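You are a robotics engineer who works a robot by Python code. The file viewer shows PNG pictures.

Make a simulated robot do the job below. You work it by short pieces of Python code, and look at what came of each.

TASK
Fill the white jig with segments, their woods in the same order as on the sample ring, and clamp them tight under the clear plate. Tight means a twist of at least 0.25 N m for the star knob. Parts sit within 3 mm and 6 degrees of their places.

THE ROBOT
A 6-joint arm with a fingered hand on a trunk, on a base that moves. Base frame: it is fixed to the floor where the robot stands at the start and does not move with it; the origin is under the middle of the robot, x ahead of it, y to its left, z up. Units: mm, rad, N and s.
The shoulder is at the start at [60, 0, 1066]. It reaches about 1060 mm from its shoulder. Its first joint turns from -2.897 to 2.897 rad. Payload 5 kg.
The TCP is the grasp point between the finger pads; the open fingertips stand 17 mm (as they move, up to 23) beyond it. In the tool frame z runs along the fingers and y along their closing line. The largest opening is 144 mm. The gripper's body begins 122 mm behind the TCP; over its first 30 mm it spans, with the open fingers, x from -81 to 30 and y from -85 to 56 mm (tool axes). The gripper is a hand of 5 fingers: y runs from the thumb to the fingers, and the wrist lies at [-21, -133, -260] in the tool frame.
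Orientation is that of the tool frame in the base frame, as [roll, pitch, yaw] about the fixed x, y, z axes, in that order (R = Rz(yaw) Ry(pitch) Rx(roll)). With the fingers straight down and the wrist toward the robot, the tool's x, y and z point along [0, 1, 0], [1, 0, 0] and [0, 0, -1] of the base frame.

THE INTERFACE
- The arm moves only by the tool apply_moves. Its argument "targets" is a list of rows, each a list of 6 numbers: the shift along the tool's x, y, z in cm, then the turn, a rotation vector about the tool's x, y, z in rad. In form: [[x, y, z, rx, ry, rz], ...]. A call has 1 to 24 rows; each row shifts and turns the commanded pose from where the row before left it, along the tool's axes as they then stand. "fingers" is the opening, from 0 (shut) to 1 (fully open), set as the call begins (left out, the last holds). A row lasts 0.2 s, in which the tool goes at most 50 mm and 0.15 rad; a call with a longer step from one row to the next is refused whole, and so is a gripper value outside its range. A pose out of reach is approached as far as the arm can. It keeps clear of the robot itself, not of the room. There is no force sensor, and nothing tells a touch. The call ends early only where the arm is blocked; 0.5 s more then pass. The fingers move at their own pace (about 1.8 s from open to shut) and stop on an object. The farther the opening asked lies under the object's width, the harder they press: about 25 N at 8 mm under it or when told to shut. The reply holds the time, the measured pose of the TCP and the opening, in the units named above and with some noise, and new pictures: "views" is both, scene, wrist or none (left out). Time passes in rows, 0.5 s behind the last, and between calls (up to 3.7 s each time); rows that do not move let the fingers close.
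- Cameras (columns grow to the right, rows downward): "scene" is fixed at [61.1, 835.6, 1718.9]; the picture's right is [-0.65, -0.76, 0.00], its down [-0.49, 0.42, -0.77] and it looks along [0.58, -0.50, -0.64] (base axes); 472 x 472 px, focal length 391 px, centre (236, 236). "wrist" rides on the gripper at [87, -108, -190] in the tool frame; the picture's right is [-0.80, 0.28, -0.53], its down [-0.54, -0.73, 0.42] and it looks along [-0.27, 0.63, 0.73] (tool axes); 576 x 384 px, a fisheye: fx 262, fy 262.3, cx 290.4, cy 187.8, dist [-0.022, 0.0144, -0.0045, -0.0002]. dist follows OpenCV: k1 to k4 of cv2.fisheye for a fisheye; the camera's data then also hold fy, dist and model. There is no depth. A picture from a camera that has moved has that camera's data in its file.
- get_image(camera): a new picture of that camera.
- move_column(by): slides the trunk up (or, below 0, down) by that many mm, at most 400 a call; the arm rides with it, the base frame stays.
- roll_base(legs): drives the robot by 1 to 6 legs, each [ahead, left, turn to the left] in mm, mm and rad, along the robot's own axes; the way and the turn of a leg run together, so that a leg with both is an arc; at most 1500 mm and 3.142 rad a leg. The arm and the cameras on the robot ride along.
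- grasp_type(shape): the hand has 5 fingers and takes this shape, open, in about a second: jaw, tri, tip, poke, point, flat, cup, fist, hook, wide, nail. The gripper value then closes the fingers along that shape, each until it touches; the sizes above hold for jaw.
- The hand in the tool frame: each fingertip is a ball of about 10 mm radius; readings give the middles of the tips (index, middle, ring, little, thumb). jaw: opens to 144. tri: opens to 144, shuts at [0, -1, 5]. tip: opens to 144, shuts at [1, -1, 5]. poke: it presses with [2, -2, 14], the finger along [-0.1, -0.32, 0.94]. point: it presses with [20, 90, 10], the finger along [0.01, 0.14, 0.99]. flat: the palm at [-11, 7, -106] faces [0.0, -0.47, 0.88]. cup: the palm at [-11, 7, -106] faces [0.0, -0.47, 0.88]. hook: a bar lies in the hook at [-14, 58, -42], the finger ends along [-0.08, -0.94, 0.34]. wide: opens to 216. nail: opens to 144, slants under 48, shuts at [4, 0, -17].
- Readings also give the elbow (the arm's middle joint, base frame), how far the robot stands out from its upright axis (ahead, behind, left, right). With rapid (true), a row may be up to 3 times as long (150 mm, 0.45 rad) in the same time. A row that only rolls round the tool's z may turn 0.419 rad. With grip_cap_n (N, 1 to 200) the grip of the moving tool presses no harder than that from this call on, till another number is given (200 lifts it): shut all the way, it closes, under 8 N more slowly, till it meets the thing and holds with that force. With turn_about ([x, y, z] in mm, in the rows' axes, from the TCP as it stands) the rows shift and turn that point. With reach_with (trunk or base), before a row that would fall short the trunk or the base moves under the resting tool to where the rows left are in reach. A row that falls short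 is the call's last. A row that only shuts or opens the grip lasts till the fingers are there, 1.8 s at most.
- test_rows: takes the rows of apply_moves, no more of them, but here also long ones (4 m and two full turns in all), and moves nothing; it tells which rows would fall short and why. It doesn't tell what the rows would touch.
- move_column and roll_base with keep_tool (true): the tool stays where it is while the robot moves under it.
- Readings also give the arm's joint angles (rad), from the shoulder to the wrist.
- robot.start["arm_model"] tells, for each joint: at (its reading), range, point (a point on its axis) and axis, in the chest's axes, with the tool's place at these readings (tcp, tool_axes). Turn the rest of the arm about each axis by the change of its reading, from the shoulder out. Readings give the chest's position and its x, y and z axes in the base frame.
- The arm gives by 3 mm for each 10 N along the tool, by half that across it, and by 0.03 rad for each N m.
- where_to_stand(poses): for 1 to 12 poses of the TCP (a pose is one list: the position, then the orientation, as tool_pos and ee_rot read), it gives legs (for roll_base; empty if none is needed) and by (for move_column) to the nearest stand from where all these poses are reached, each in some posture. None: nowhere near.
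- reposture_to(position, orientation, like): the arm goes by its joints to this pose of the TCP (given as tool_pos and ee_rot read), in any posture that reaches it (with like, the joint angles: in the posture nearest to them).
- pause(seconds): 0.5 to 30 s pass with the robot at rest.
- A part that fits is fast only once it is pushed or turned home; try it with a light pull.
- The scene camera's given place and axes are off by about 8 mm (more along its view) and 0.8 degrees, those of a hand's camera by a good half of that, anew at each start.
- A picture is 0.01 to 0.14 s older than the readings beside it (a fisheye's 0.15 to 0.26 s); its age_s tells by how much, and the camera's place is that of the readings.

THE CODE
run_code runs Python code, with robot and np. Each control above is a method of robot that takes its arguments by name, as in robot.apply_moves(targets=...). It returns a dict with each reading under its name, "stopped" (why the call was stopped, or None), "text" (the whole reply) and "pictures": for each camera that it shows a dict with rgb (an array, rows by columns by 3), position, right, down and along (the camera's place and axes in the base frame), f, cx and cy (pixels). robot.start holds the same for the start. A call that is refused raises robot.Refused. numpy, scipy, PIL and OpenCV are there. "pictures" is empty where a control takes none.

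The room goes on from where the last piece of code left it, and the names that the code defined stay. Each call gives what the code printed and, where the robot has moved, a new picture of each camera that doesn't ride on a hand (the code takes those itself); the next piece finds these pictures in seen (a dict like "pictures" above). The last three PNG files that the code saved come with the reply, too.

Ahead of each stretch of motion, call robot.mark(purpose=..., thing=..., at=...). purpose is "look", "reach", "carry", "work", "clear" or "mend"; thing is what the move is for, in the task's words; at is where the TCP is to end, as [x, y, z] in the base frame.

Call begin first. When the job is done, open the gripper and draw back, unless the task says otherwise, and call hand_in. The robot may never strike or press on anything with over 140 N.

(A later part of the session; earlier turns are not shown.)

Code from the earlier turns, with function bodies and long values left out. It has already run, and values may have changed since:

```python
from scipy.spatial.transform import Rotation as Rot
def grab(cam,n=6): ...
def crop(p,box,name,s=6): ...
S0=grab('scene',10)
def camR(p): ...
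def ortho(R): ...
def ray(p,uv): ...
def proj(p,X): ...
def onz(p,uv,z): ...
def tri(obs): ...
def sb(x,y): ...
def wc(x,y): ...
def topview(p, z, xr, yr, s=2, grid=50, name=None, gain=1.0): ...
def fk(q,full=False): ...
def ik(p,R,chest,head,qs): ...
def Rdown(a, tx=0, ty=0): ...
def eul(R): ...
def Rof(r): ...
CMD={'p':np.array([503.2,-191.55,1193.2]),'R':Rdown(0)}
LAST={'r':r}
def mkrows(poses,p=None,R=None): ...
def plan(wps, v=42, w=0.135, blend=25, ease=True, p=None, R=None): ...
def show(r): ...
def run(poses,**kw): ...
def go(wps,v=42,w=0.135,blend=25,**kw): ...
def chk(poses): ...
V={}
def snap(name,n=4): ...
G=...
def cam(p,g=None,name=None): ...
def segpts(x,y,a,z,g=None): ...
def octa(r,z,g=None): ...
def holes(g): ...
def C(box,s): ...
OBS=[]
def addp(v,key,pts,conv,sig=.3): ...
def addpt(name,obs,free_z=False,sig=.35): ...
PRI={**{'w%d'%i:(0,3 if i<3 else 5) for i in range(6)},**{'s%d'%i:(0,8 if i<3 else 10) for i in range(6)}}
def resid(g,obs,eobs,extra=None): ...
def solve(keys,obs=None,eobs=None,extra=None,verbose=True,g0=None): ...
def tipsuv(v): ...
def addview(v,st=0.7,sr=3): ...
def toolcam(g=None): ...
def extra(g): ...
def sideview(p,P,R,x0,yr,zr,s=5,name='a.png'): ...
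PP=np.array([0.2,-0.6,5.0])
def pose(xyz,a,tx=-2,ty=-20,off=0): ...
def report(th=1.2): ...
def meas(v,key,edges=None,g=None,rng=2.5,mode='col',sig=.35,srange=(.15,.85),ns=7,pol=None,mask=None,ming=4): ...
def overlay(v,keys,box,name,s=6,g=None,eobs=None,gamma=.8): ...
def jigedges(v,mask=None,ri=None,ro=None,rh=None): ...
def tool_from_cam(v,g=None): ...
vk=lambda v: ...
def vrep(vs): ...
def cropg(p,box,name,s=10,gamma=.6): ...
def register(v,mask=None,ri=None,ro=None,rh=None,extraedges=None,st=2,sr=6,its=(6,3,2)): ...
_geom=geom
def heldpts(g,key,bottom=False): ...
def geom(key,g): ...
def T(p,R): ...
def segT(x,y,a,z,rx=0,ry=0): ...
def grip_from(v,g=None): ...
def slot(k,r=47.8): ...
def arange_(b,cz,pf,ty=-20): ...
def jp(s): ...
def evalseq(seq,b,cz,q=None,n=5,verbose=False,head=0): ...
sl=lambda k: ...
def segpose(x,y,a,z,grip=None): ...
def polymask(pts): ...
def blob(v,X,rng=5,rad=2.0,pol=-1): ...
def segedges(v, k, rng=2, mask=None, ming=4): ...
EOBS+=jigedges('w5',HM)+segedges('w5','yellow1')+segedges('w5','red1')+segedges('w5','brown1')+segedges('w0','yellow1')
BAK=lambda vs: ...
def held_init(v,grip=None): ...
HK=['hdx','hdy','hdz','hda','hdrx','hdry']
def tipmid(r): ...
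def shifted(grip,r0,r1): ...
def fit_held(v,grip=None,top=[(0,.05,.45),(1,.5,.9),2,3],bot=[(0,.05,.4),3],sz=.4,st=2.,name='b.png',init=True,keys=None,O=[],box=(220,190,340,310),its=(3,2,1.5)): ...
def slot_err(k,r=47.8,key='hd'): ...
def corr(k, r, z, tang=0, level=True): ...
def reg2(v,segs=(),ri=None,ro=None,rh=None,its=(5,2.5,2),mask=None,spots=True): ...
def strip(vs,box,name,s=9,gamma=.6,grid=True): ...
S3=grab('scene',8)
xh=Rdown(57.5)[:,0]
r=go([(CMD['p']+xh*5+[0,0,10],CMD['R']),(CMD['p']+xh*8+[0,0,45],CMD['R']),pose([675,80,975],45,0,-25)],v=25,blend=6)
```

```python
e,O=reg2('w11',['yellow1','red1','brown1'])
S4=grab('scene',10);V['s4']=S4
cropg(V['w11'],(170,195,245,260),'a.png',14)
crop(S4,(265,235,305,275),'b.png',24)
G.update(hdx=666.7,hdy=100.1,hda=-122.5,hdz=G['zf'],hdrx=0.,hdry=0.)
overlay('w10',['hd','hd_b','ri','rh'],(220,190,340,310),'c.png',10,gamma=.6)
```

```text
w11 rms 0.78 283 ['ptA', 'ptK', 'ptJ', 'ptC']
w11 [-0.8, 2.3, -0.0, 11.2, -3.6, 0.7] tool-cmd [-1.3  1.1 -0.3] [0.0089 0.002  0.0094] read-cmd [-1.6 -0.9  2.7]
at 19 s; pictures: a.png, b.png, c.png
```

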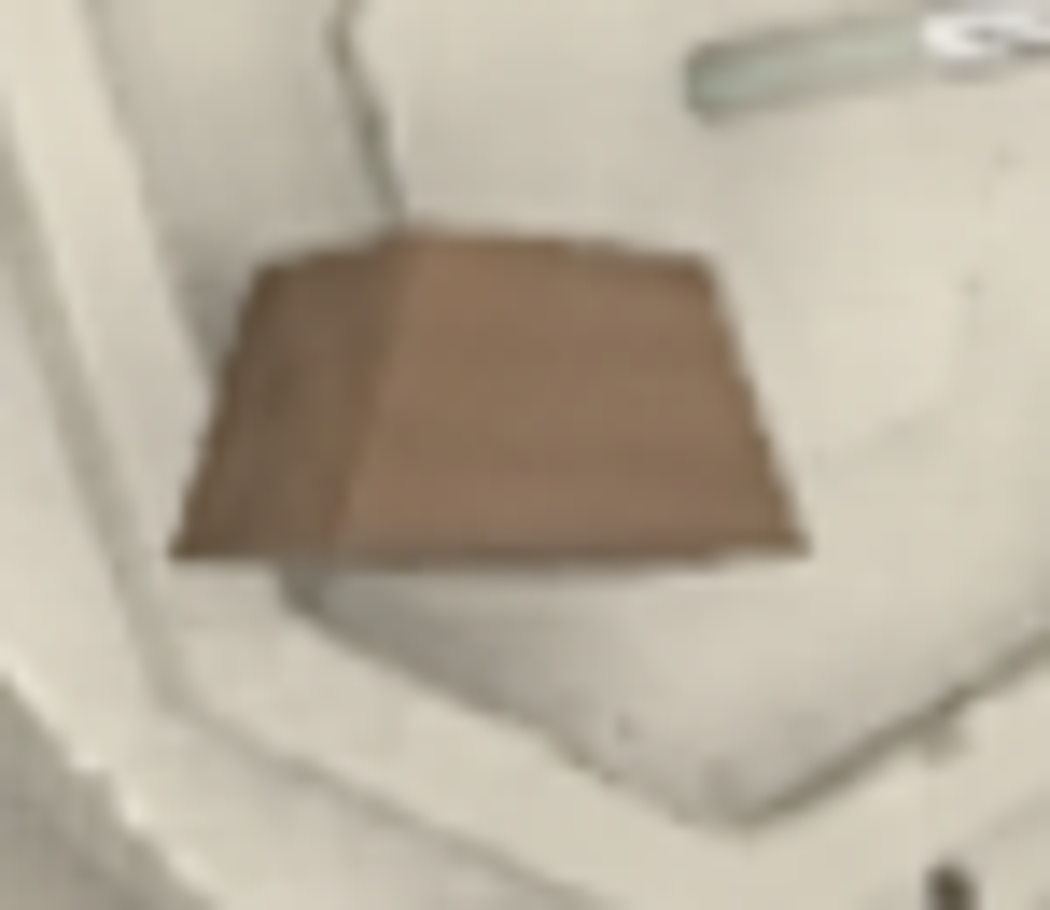

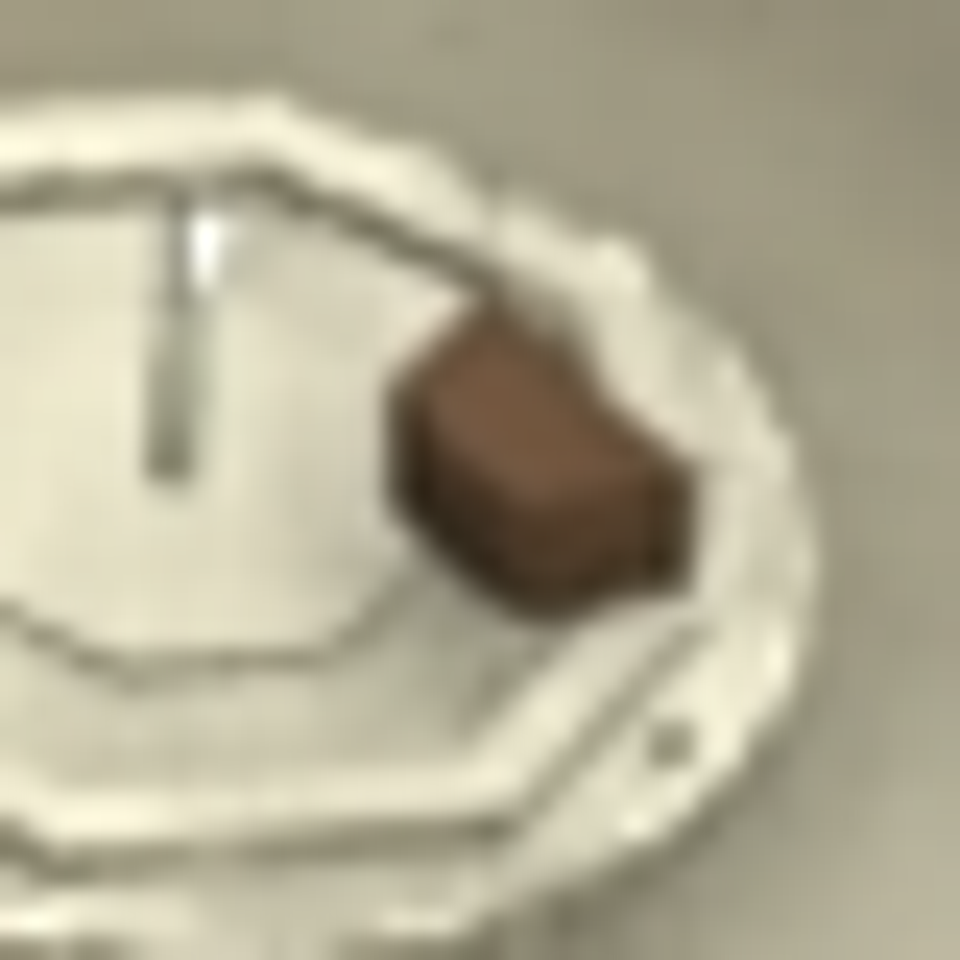

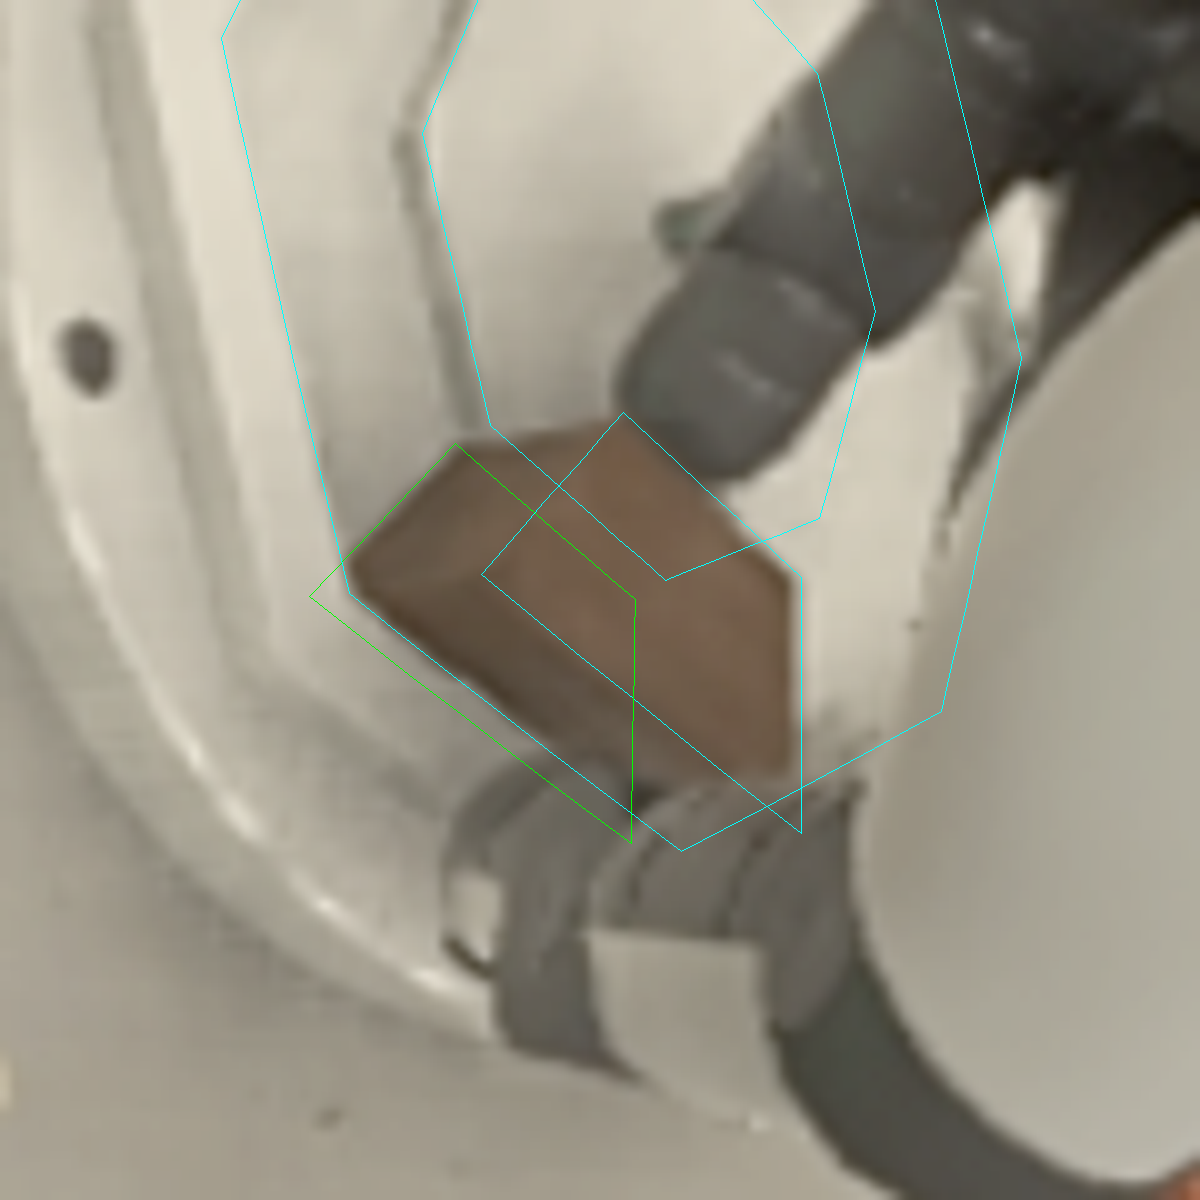

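```python
c=C((170,195),14); cs=C((265,235),24)
O=[('w11','hd',0,np.array(c(330,560)),.6),('w11','hd',1,np.array(c(812,550)),.4),('w11','hd',2,np.array(c(708,258)),.4),('w11','hd',3,np.array(c(420,228)),.5),('w11','hd_b',0,np.array(c(167,557)),.4),('w11','hd_b',3,np.array(c(255,268)),.4)]
addview('s4',.01,.01)
G.update(hdx=666.,hdy=105.,hda=-95.,hdz=878.,hdrx=0.,hdry=0.)
solve(HK,O,[],extra=lambda g:np.array([(g['hdz']-878.3)/1.]))
for it in range(2):
    e=meas('w11','hd',rng=1.5)+meas('w11','hd_b',[3],rng=1.5)+meas('s4','hd',rng=1.2,ns=4)
    solve(HK,O,e,extra=lambda g:np.array([(g['hdz']-878.3)/1.]))
print(geom('hd_b',G).round(1));slot_err(5)
overlay('w11',['hd','hd_b','ri','rh'],(170,195,245,260),'a.png',12,eobs=e)
P,R=tool_from_cam('w11')
sideview(cam(S4),P,R,0,(-110,90),(-150,40),name='b.png')
cropg(S4,(265,165,335,245),'c.png',14)
```

```text
rms 0.63 n 13 hdx=654.9(0.8) hdy=116.1(0.3) hdz=878.0(1.0) hda=-98.6(0.8) hdrx=0.1(1.4) hdry=3.1(1.1)
rms 0.96 n 62 hdx=654.2(0.5) hdy=116.0(0.2) hdz=878.8(0.7) hda=-98.1(0.6) hdrx=1.0(1.1) hdry=3.4(0.7)
rms 0.93 n 62 hdx=653.8(0.6) hdy=116.0(0.2) hdz=879.3(0.7) hda=-98.1(0.6) hdrx=1.1(1.1) hdry=3.3(0.7)
[[627.5 108.  880.6]
 [675.6 101.2 877.7]
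 [669.4 125.7 878.5]
 [640.4 129.9 880.3]]
slot 5 radial -6.4 tang -19.2 yaw 24.3 above floor 6.0
at 19 s; pictures: a.png, b.png, c.png
```

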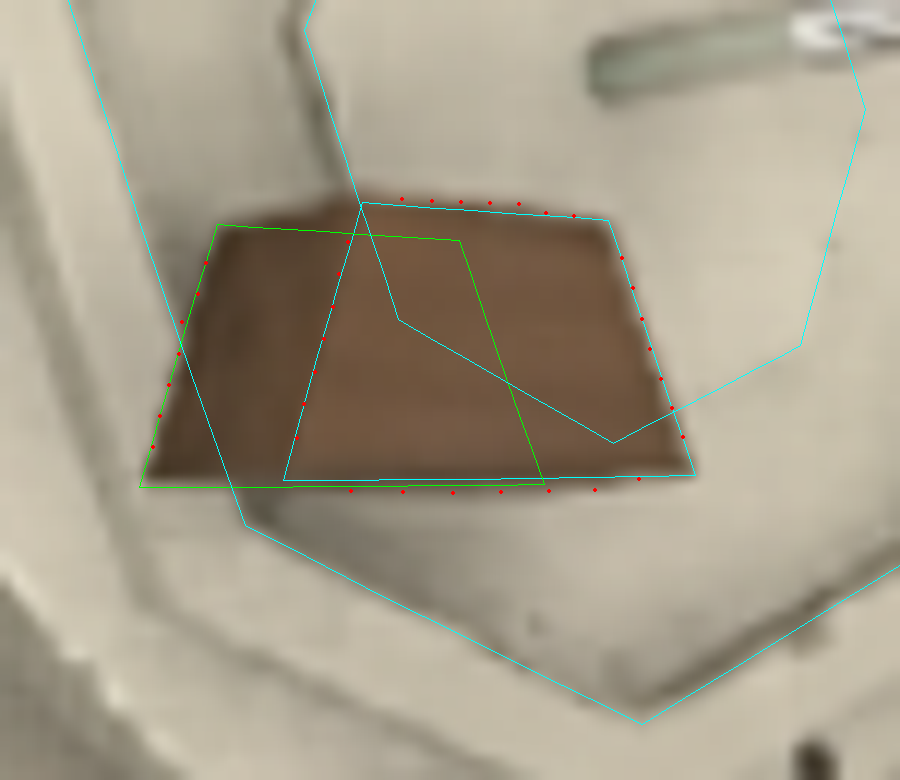

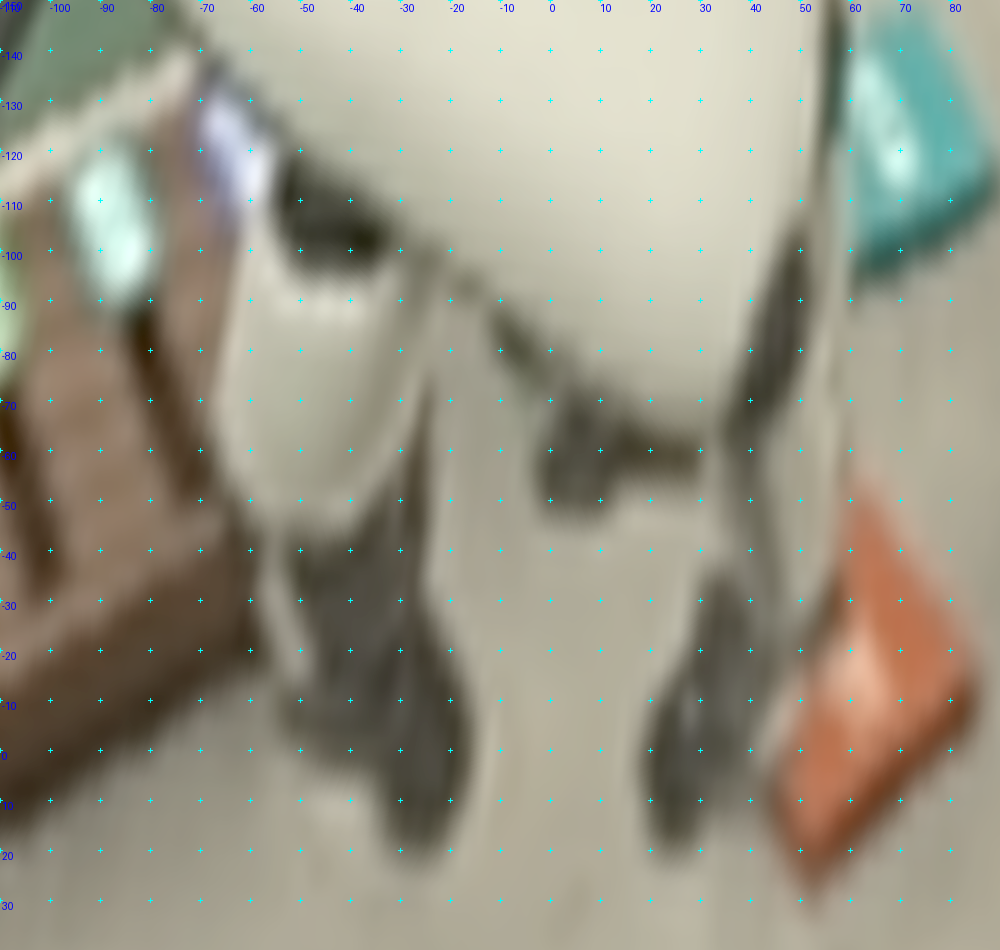

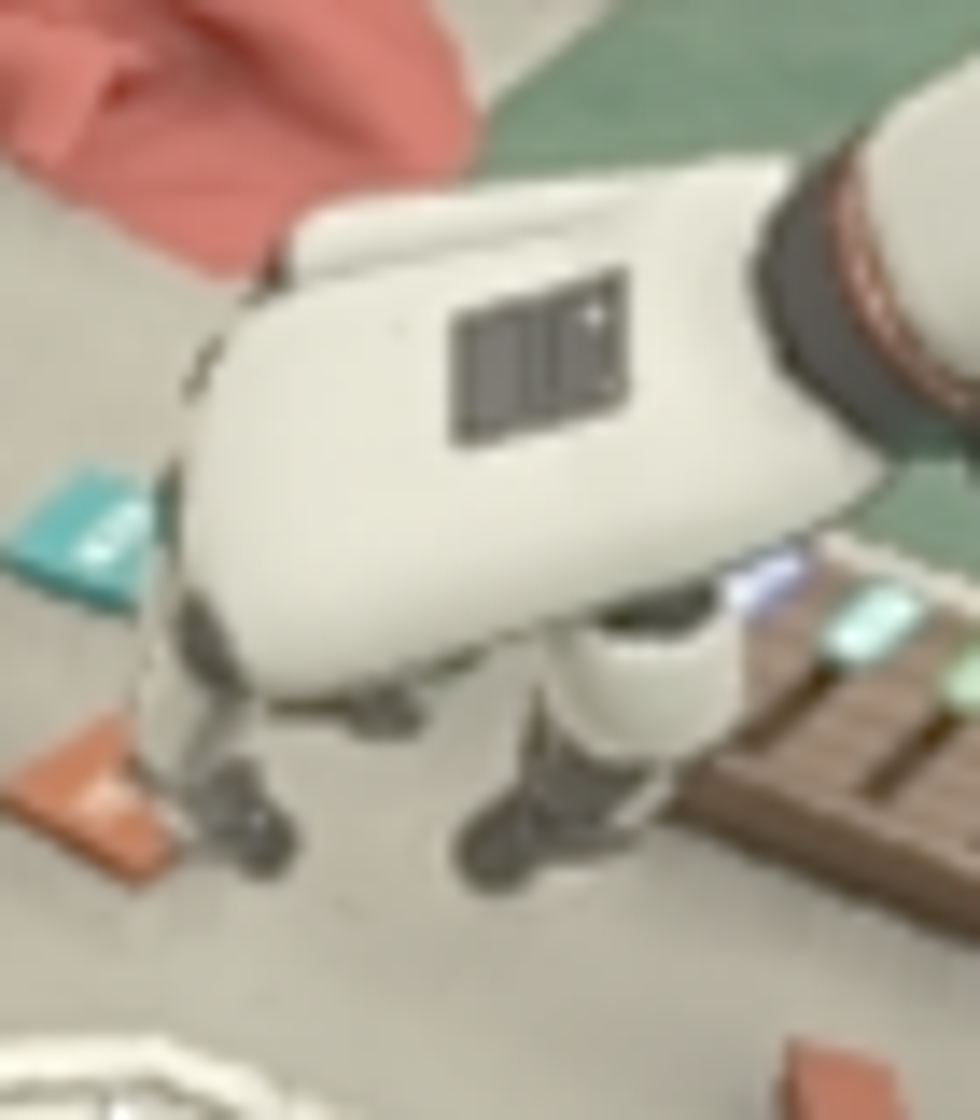

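```python
BIAS=np.array([-1.,0.8,0.5]);RB=np.array([.004,0,.003])
def gpose(x,y,a,z,ty=-28,off=5,tx=0):
    P,R=pose([x,y,z],a,tx,ty,off); return P-BIAS,Rot.from_rotvec(-RB).as_matrix()@R
robot.mark(purpose='mend',thing='brown segment',at=[650,117,900])
x,y,a=G['hdx']+.4,G['hdy'],G['hda']+180
ps=plan([gpose(x,y,a,945),gpose(x,y,a,898)],v=25,blend=12);chk(ps)
r=run(ps,fingers=0.30,grip_cap_n=200)
p=snap('w12'); e,O=reg2('w12',['yellow1','red1','brown1'],ri=[1,2,3],ro=[1,2,3,4],rh=[1,2,3])
P,R=tool_from_cam('w12');print(P+R@PP,G['hdx'],G['hdy'])
overlay('w12',['hd','hd_b','ri','ro','rh','hole','stud'],(180,130,380,330),'a.png',6,eobs=e)
```

```text
rows 8 max dq 0.29 max err 0.0 min|q5| 0.59 end q [-0.    0.15  0.    1.94  0.73  0.84 -2.45]
t 21.4 pos [647.4, 116.2, 904.0] err [-0.8 -0.6  2. ] [-0.002  0.002 -0.002] w 43.5 q [0.0, 0.143, 0.0, 1.943, 0.719, 0.845, -2.44] stopped None
   tips [0.2, 30.5, 5.5] [0.2, -32.3, 3.8]
w12 rms 0.56 120 ['ptA', 'ptK', 'ptJ', 'ptC']
w12 [4.6, -0.9, -3.1, 4.8, 1.1, 1.8] tool-cmd [-0.4  0.7  6.2] [0.0022 0.0038 0.0014] read-cmd [-0.8 -0.6  2. ]
[649.82267571 116.55672106 903.73728964] 653.8296424719266 115.9983952041313
at 21 s; pictures: scene, a.png
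```

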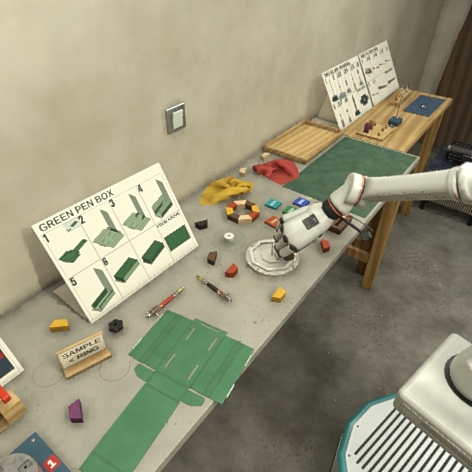

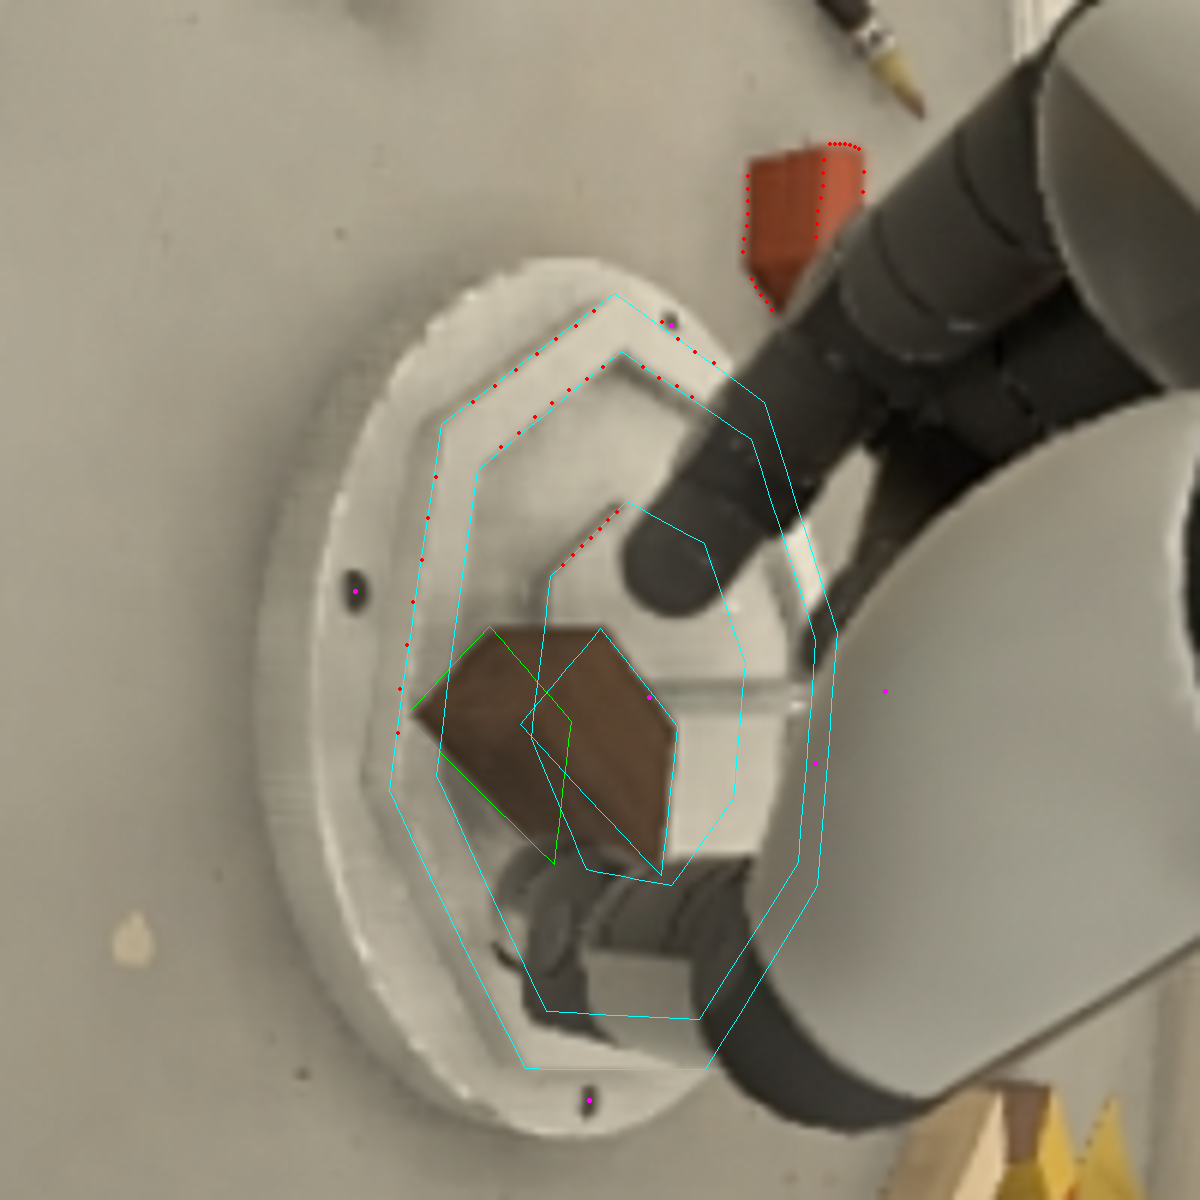

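```python
def hold(n=1,**kw): return run([(CMD['p'].copy(),CMD['R'].copy())]*n,**kw)
r=hold()
p=snap('w13'); e,O=reg2('w13',['yellow1','red1','brown1'],ri=[1,2,3],ro=[1,2,3,4],rh=[1,2,3])
P,R=tool_from_cam('w13');print(P+R@PP,G['hdx'],G['hdy'])
overlay('w13',['hd','hd_b','ri','ro','rh','hole','stud'],(180,130,380,330),'a.png',6,eobs=e)
```

```text
t 21.6 pos [647.3, 116.2, 904.3] err [-0.9 -0.6  2.3] [-0.002  0.002 -0.002] w 43.5 q [0.0, 0.141, 0.0, 1.943, 0.719, 0.846, -2.44] stopped None
   tips [0.2, 30.5, 5.5] [0.2, -32.3, 3.8]
w13 rms 0.48 112 ['ptA', 'ptK', 'ptJ', 'ptC']
w13 [-1.4, 0.5, 0.2, 4.4, 4.6, 1.0] tool-cmd [-0.1  0.2  0.3] [0.0038 0.0004 0.0009] read-cmd [-0.9 -0.6  2.3]
[650.16783343 116.11622458 897.83370673] 653.8296424719266 115.9983952041313
at 22 s; pictures: scene, a.png
```

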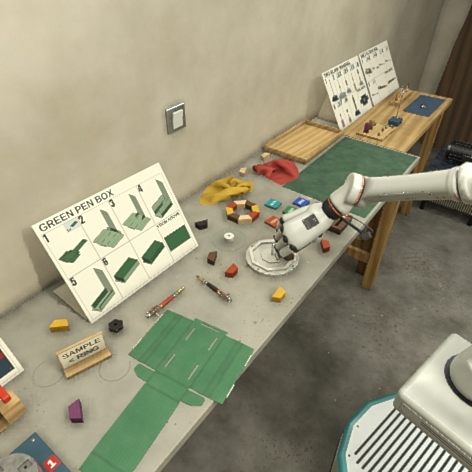

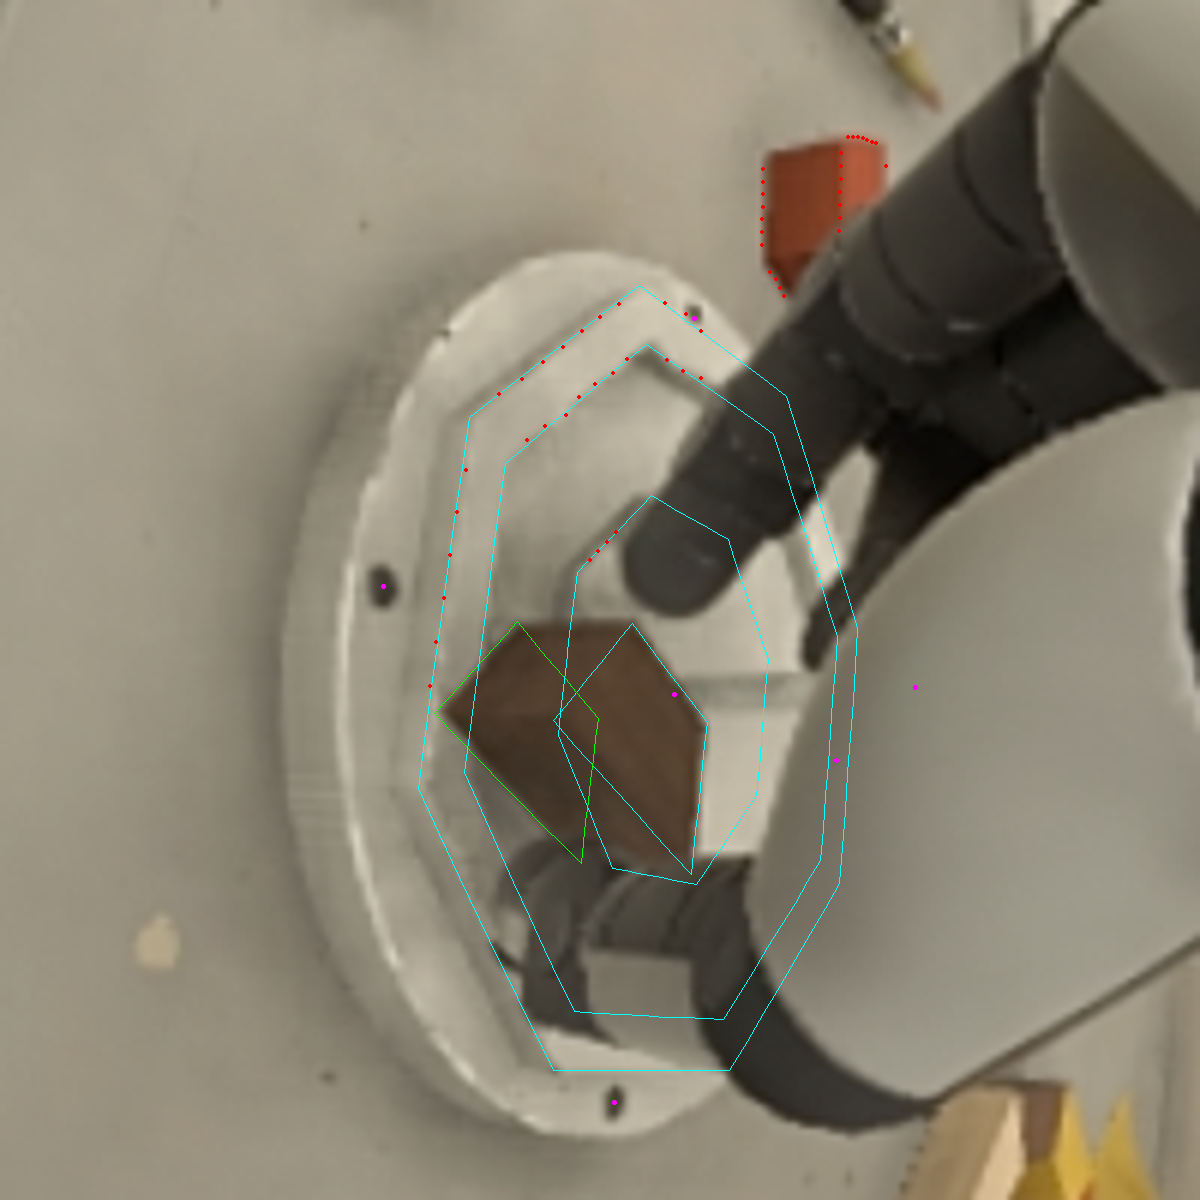

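```python
VOBS={}
def keep(v,e,O): VOBS[v]=(e,O)
keep('w13',e,O)
for v in('w8','w10','w11','w12'):
    kw=dict(ri=[1,2,3],ro=[1,2,3,4],rh=[1,2,3]) if v=='w12' else {}
    keep(v,*reg2(v,['yellow1','red1','brown1'],**kw))
keep('w4',register('w4',extraedges=lambda rng:meas('w4','red2',rng=rng),its=(2,)),[])
def setpri(v,st,sr):
    for i in range(6): PRI['%s_%d'%(v,i)]=(0,st if i<3 else sr)
SETTLED=['w0','w4','w8','w10','w13']; LOOSE=['w1','w2','w3','w5','w11','w12']
def fullBA():
    for v in SETTLED: setpri(v,.7,3)
    for v in LOOSE: setpri(v,6,10)
    vs=SETTLED+LOOSE
    ob=[o for o in OBS if o[0] in vs+['s0']]+[o for v in vs if v in VOBS for o in VOBS[v][1]]
    eo=[o for o in EOBS if o[0] in vs+['s0']]+[o for v in vs if v in VOBS for o in VOBS[v][0]]
    ks=[k for k in G if not k.startswith('hd') and not k.startswith('in') and ('_' not in k or k.split('_')[0] in vs)]
    solve(ks,ob,eo,extra=extra); vrep(vs); print(extra(G)*1.2)
import time;t0=time.time();fullBA();print(time.time()-t0)
```

```text
w8 rms 0.69 214 ['ptA', 'ptK', 'ptJ', 'ptC']
w8 [-0.4, -0.4, -0.3, 2.2, -0.7, 2.5] tool-cmd [-0.5  0.7  4.3] [ 0.0055 -0.0047  0.0031] read-cmd [-1.6  0.1  5.1]
w10 rms 0.59 212 ['ptA', 'ptK', 'ptJ', 'ptC']
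w10 [-0.5, 1.1, -1.7, 4.6, 3.2, 2.8] tool-cmd [-2.6 -0.9 -0.2] [ 0.005  -0.0012  0.005 ] read-cmd [-1.9 -1.  -0. ]
w11 rms 0.78 283 ['ptA', 'ptK', 'ptJ', 'ptC']
w11 [-0.8, 2.3, -0.0, 11.2, -3.6, 0.7] tool-cmd [-1.3  1.1 -0.3] [0.0089 0.002  0.0094] read-cmd [-1.6 -0.9  2.7]
w12 rms 0.56 120 ['ptA', 'ptK', 'ptJ', 'ptC']
w12 [4.6, -0.9, -3.1, 4.8, 1.1, 1.8] tool-cmd [-0.4  0.7  6.2] [0.0022 0.0038 0.0014] read-cmd [-0.8 -0.6  2. ]
w4 rms 1.16 139
w4 [-0.4, 1.0, -0.7, 4.3, -4.7, -3.0] tool-cmd [0.7 2.1 2.6] [0.0034 0.008  0.0061] read-cmd [-0.4 -0.1  5.2]
rms 0.69 n 2826 zt=859.1(1.3) L=24.4(0.1) W=23.5(0.1) H=21.2(0.1) jx=693.2(0.8) jy=139.8(0.8) ja=12.3(0.2) ri=60.6(0.1) ro=70.7(0.2) zr=880.1(1.3) rh=34.6(0.1) zh=877.3(1.3) zf=873.6(1.3) rhole=77.5(0.2) ahole=-0.1(0.1) zs=926.3(1.4) w0=2.5(0.9) s0=3.6(5.0) w1=-4.0(0.8) s1=0.9(4.1) w2=-3.8(1.2) s2=4.0(4.3) w3=7.4(3.1) s3=9.4(3.1) w4=2.9(1.7) s4=-1.9(4.0) w5=13.0(2.7) s5=-7.0(4.0) brown2x=702.6(0.8) brown2y=0.6(0.7) brown2a=164.7(0.4) red2x=615.6(0.7) red2y=-32.3(0.6) red2a=50.3(0.4) yellow1x=560.1(1.1) yellow1y=241.4(0.8) yellow1a=15.7(0.4) red1x=723.6(1.2) red1y=281.2(1.0) red1a=16.8(0.5) brown1x=811.9(1.3) brown1y=292.1(1.3) brown1a=220.3(0.7) ptHubz=881.6(1.7) ptPenz=866.0(1.8) ptRedTz=866.7(2.0) ptTealz=866.4(2.1) ptCrz=877.3(3.0) ptMatz=857.0(3.7)
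w0 [-0.0, -0.1, -0.2, -1.3, 0.3, 3.6] tool-cmd [1.5 1.7 0. ] [ 0.0017 -0.     -0.0018] read-cmd [ 0.1  0.1 -0.1]
w4 [0.1, 0.0, -0.1, 2.0, -3.5, -1.7] tool-cmd [1.4 1.6 2.9] [0.0029 0.008  0.0033] read-cmd [-0.4 -0.1  5.2]
w8 [0.2, -0.6, 0.4, -0.6, -1.4, 1.1] tool-cmd [0.3 0.3 4.2] [ 0.0025 -0.0041  0.0018] read-cmd [-1.6  0.1  5.1]
w10 [0.0, 0.5, -0.9, 0.8, 2.7, 1.0] tool-cmd [-1.8 -1.1 -0.2] [ 0.0012 -0.0009  0.0032] read-cmd [-1.9 -1.  -0. ]
w13 [-0.6, 0.2, 0.5, 0.4, 2.2, -0.6] tool-cmd [ 0.5 -0.2  0.5] [-0.0006  0.0006 -0.0013] read-cmd [-0.9 -0.6  2.3]
w1 [-2.2, -1.1, 0.9, -1.5, 2.2, -2.5] tool-cmd [0.8 1.3 1.3] [ 0.0017  0.0015 -0.0015] read-cmd [-0.9 -1.9  1.9]
w2 [1.9, -1.0, 0.8, -5.8, -8.5, -1.4] tool-cmd [1.5 0.9 1.8] [ 0.0068  0.0043 -0.0002] read-cmd [ 0.4 -1.   2.7]
w3 [1.1, -2.0, 0.7, -2.4, -0.8, 5.4] tool-cmd [1.7 1.4 2.3] [ 0.0022  0.0034 -0.0043] read-cmd [-0.9 -0.5  3.2]
w5 [-0.3, 0.0, 0.6, -1.1, 0.8, -0.9] tool-cmd [ 0.6 -0.1  0.3] [-0.0033 -0.0022 -0.0036] read-cmd [-1.4 -0.9  2. ]
w11 [-0.3, 1.9, 0.7, 8.0, -4.4, -0.7] tool-cmd [-0.6  0.7 -0.3] [0.0059 0.0031 0.0076] read-cmd [-1.6 -0.9  2.7]
w12 [5.1, -1.0, -2.8, 1.3, -0.4, 0.2] tool-cmd [0.2 0.2 6.3] [-0.0015  0.0034 -0.0006] read-cmd [-0.8 -0.6  2. ]
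[ 0.38652135 -1.01313697  0.52059922  0.29878709]
28.096766710281372
at 22 s; pictures: none, as the robot has not moved
```

```python
r=run([(CMD['p']+[-.7,0,-1.8],CMD['R'])]);r=hold(2,fingers=0.104)
p=snap('w14'); e,O=reg2('w14',['yellow1','red1','brown1'],ri=[1,2,3],ro=[1,2,3,4],rh=[1,2,3])
G['hdx']+=.9;G['hdy']-=.8;G['hdz']=879.4
G14=fit_held('w14',init=False,st=1.5,bot=[(0,.05,.4),3]);print(G14.round(2));slot_err(5)
```

```text
t 22.1 pos [646.4, 115.5, 902.5] err [-1.1 -1.3  2.3] [-0.002  0.001 -0.003] w 43.5 q [0.002, 0.141, 0.0, 1.95, 0.726, 0.843, -2.447] stopped None
   tips [0.2, 30.5, 5.5] [0.2, -32.3, 3.8]
t 23.6 pos [646.4, 115.4, 902.7] err [-1.1 -1.4  2.5] [-0.002  0.001 -0.003] w 22.5 q [0.002, 0.141, 0.0, 1.95, 0.726, 0.843, -2.445] stopped None
   tips [3.3, 19.1, 6.3] [-0.1, -20.6, 3.0]
w14 rms 0.45 107 ['ptA', 'ptK', 'ptJ', 'ptC']
w14 [-1.2, 1.2, -0.1, 3.2, 1.1, 0.8] tool-cmd [ 0.2 -0.5  0.7] [0.0013 0.0011 0.    ] read-cmd [-1.1 -1.4  2.5]
rms 0.81 n 44 hdx=653.8(0.5) hdy=115.7(0.3) hdz=879.3(0.4) hda=-93.9(0.9) hdrx=-3.0(0.7) hdry=5.5(0.5)
[[-1.000e-01 -8.300e-01 -5.400e-01 -3.000e-01]
 [-1.000e+00  7.000e-02  6.000e-02  3.400e-01]
 [-1.000e-02  5.500e-01 -8.400e-01  1.259e+01]
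 [ 0.000e+00  0.000e+00  0.000e+00  1.000e+00]]
slot 5 radial -6.2 tang -20.1 yaw 28.8 above floor 5.7
at 24 s; pictures: scene, b.png
```

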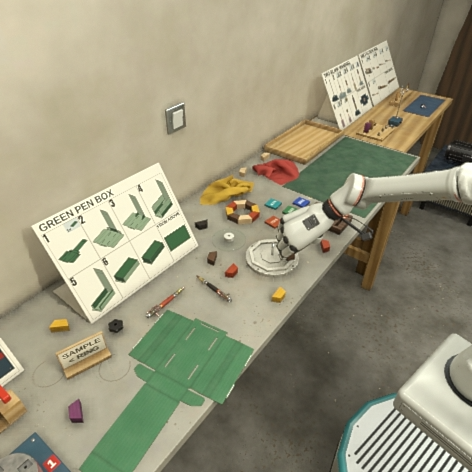

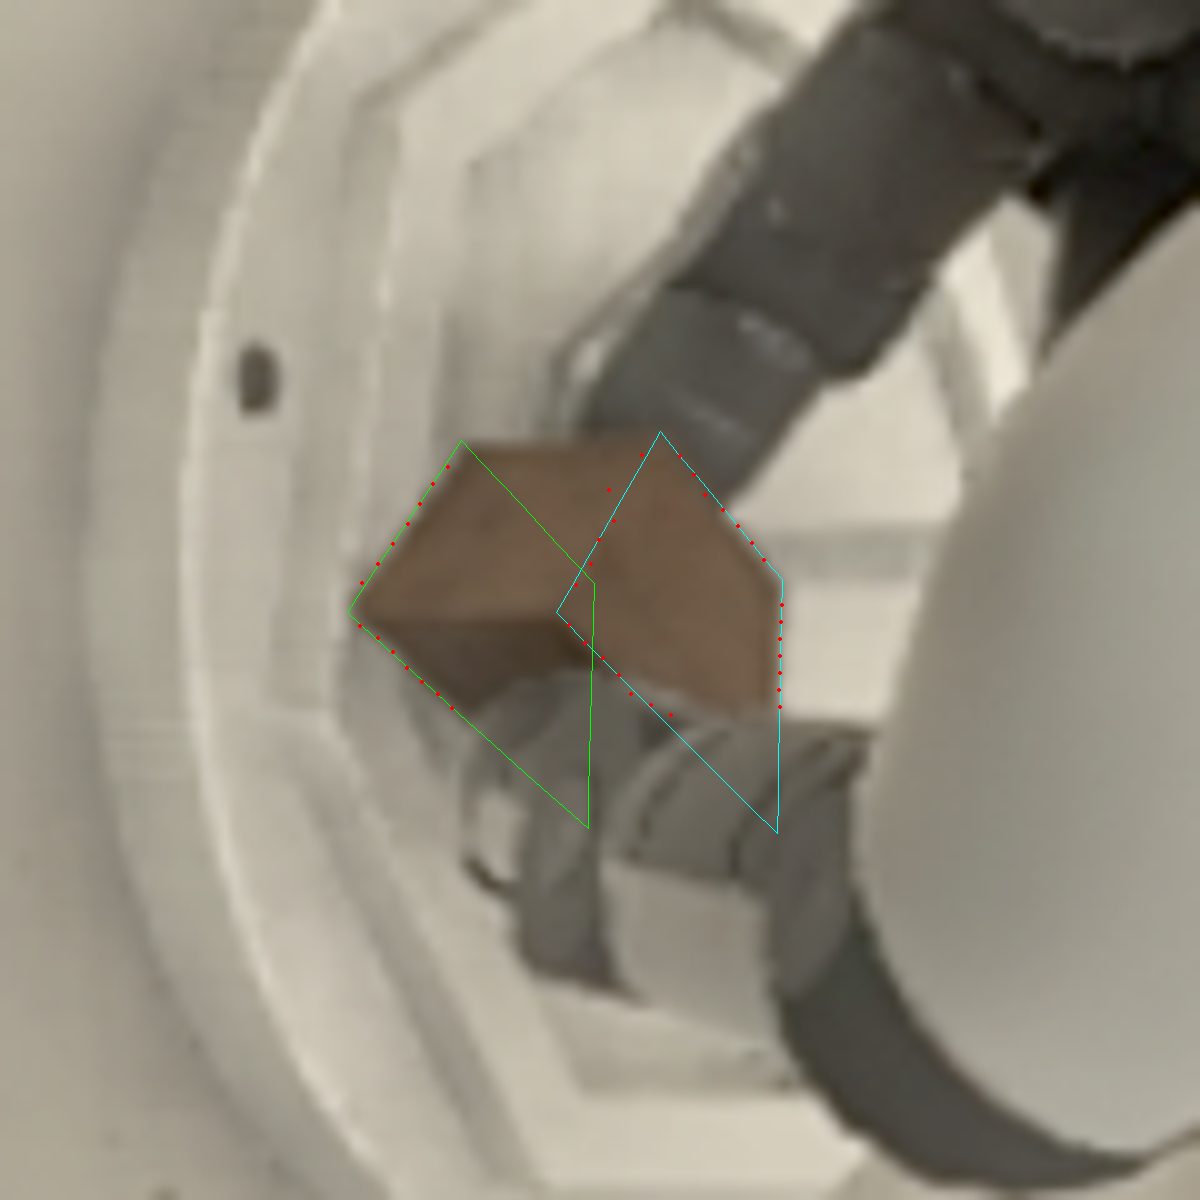

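```python
def geom(key,g):
    if key.startswith('hd'):
        if key[2:4]=='_v':
            t=heldpts(g,'hd');b=heldpts(g,'hd',True);i,j=int(key[4]),int(key[5]); return np.array([t[i],b[i],b[j],t[j]])
        return heldpts(g,'hd',key.endswith('_b'))
    if key.startswith('in'):
        k=key.replace('_b',''); return segpts(g[k+'x'],g[k+'y'],g[k+'a'],g['zf']+(0 if key.endswith('_b') else g['H']),g)
    return _geom(key,g)
def fit_held(v,grip=None,E=None,sz=.4,st=2.,name='b.png',init=True,keys=None,O=[],box=(230,200,330,300),its=(3,2,1.5),ming=2):
    if E is None: E=EIDX
    if init: held_init(v,grip)
    z0,rx0,ry0=G['hdz'],G['hdrx'],G['hdry']
    ex=lambda g:np.array([(g['hdz']-z0)/sz,(g['hdrx']-rx0)/st,(g['hdry']-ry0)/st])
    for n,rng in enumerate(its):
        e=sum([meas(v,k,ed,ming=ming,rng=rng) for k,ed in E.items()],[])
        solve(keys or HK,O,e,extra=ex,verbose=n==len(its)-1)
    overlay(v,['hd','hd_b'],box,name,9,eobs=e,gamma=.6)
    return grip_from(v)
EIDX={'hd':[(0,.03,.2),(1,.5,.9),2],'hd_b':[(0,.05,.35),3],'hd_v03':[0,(2,.1,.6)]}
G14=fit_held('w14',init=False,st=3,its=(1.5,1.5));slot_err(5)
tg=corr(5,47.6,884.5)
ps=plan([(CMD['p']+[0,0,7],CMD['R']),tg],v=10,w=.11,blend=4);ps.append(ps[-1]);chk(ps)
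r=run(ps)
p=snap('w15'); e,O=reg2('w15',['yellow1','red1','brown1'])
G15=fit_held('w15',G14,st=3,name='a.png');slot_err(5)
```

```text
rms 0.38 n 52 hdx=654.0(0.5) hdy=115.6(0.3) hdz=879.3(0.4) hda=-93.7(0.6) hdrx=-2.9(0.7) hdry=6.0(0.6)
slot 5 radial -6.2 tang -19.9 yaw 29.0 above floor 5.7
rows 8 max dq 0.14 max err 0.0 min|q5| 0.19 end q [-0.15  0.04  0.    2.12  0.88  0.19 -1.87]
t 25.9 pos [661.4, 102.5, 906.2] err [ 0.1 -1.5  1.5] [-0.004  0.001  0.004] w 22.0 q [-0.147, 0.031, 0.0, 2.122, 0.871, 0.199, -1.864] stopped None
   tips [2.3, 18.4, 4.6] [1.4, -20.3, 3.0]
w15 rms 0.78 220 ['ptA', 'ptK', 'ptJ', 'ptC']
w15 [-1.3, -0.5, -1.9, -1.4, 2.9, 0.8] tool-cmd [-1.8  0.2  0. ] [-0.0006 -0.0003  0.0013] read-cmd [ 0.1 -1.5  1.5]
pred [665.9, 100.4, 883.9, -122.6, -0.1, -0.0]
rms 0.42 n 52 hdx=667.3(0.7) hdy=99.8(0.2) hdz=883.9(0.4) hda=-127.6(0.6) hdrx=0.3(0.9) hdry=-2.0(0.5)
slot 5 radial -0.1 tang -0.2 yaw -4.9 above floor 10.3
at 26 s; pictures: scene, b.png, a.png
```

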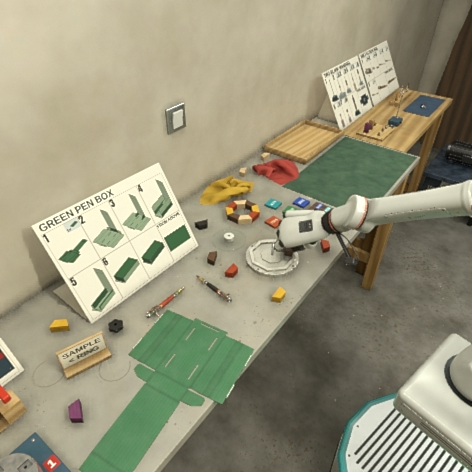

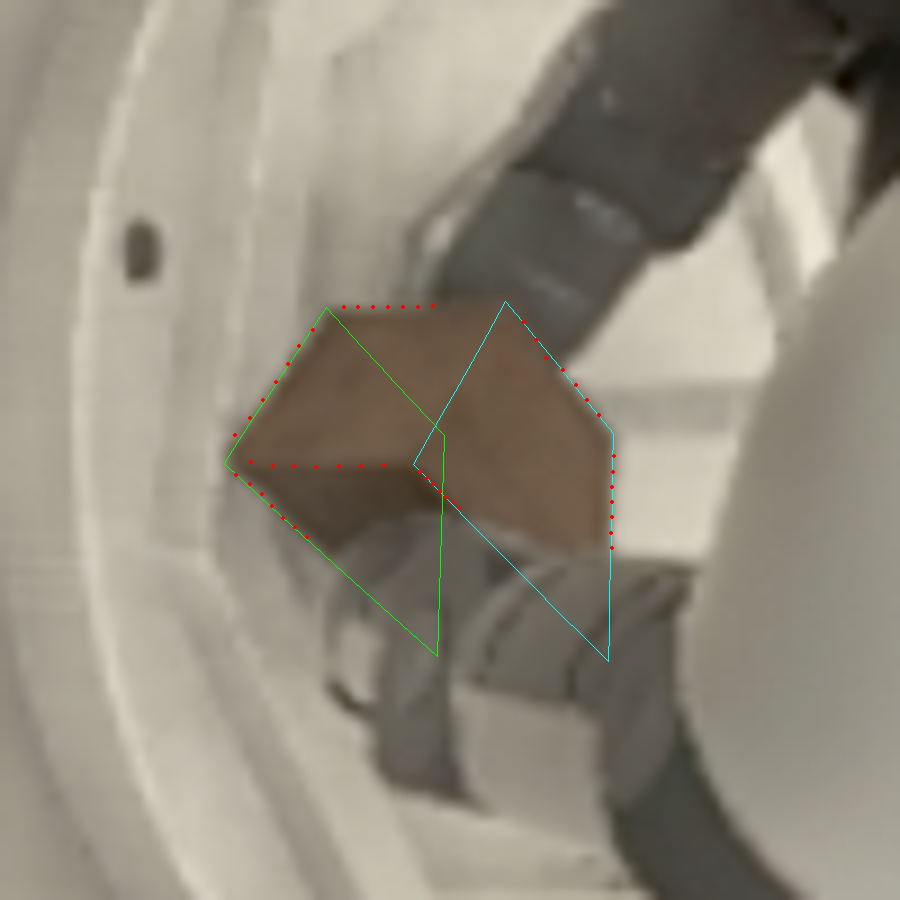

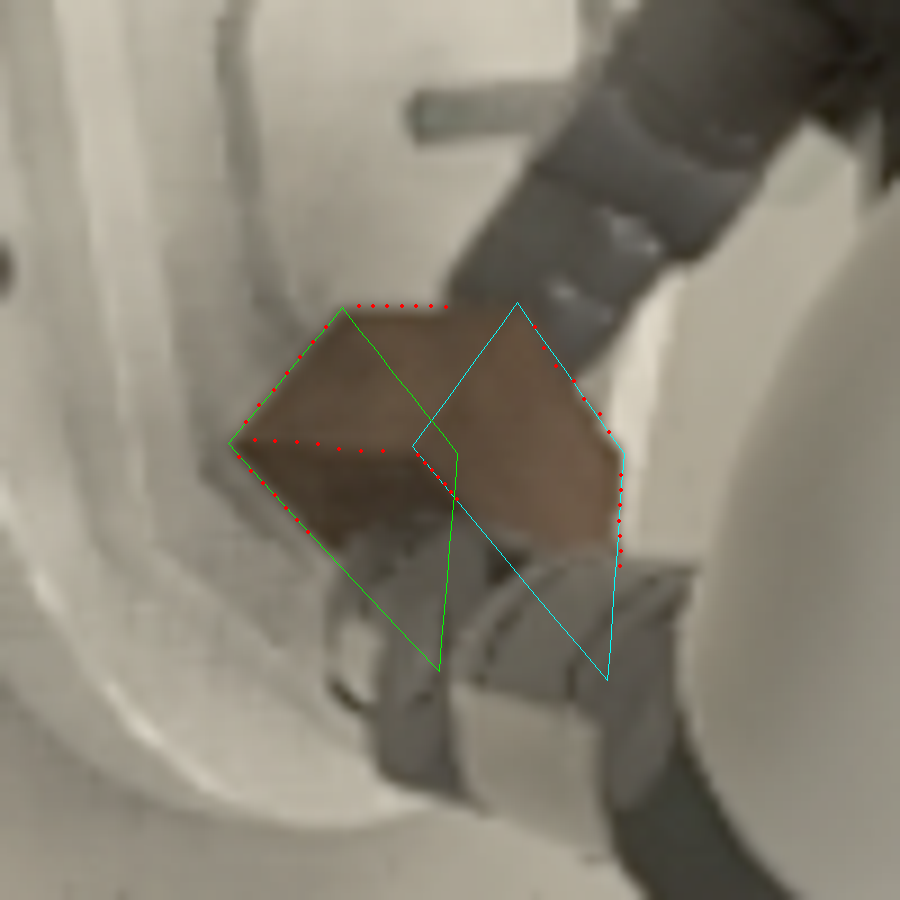

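```python
tg=corr(5,47.6,881.5)
r=run([tg,tg])
p=snap('w16'); e,O=reg2('w16',['yellow1','red1','brown1'])
G16=fit_held('w16',G15,st=3,name='a.png');slot_err(5)
P,R=tool_from_cam('w16');print([ (P+R@np.array(r['fingertips'][i])).round(1) for i in (0,4)])
```

```text
t 26.6 pos [660.6, 102.4, 904.1] err [-0.9 -1.2  1.6] [-0.001 -0.     0.005] w 21.8 q [-0.108, 0.051, 0.0, 2.087, 0.866, 0.328, -1.995] stopped None
   tips [1.3, 18.0, 4.1] [1.1, -20.5, 3.0]
w16 rms 0.69 217 ['ptA', 'ptK', 'ptJ', 'ptC']
w16 [-2.4, -0.1, -0.3, -8.2, 8.8, 1.4] tool-cmd [-1.2 -0.6  1.6] [-0.0015 -0.0087 -0.0051] read-cmd [-0.9 -1.2  1.6]
pred [668.1, 99.0, 883.1, -123.0, -0.1, -0.5]
rms 0.23 n 51 hdx=667.7(0.7) hdy=99.0(0.2) hdz=883.0(0.4) hda=-124.0(0.6) hdrx=0.2(0.9) hdry=-0.5(0.5)
slot 5 radial 0.3 tang 0.6 yaw -1.3 above floor 9.4
[array([671. , 117.6, 900.6]), array([650. ,  85.4, 900.1])]
at 27 s; pictures: scene, a.png
```

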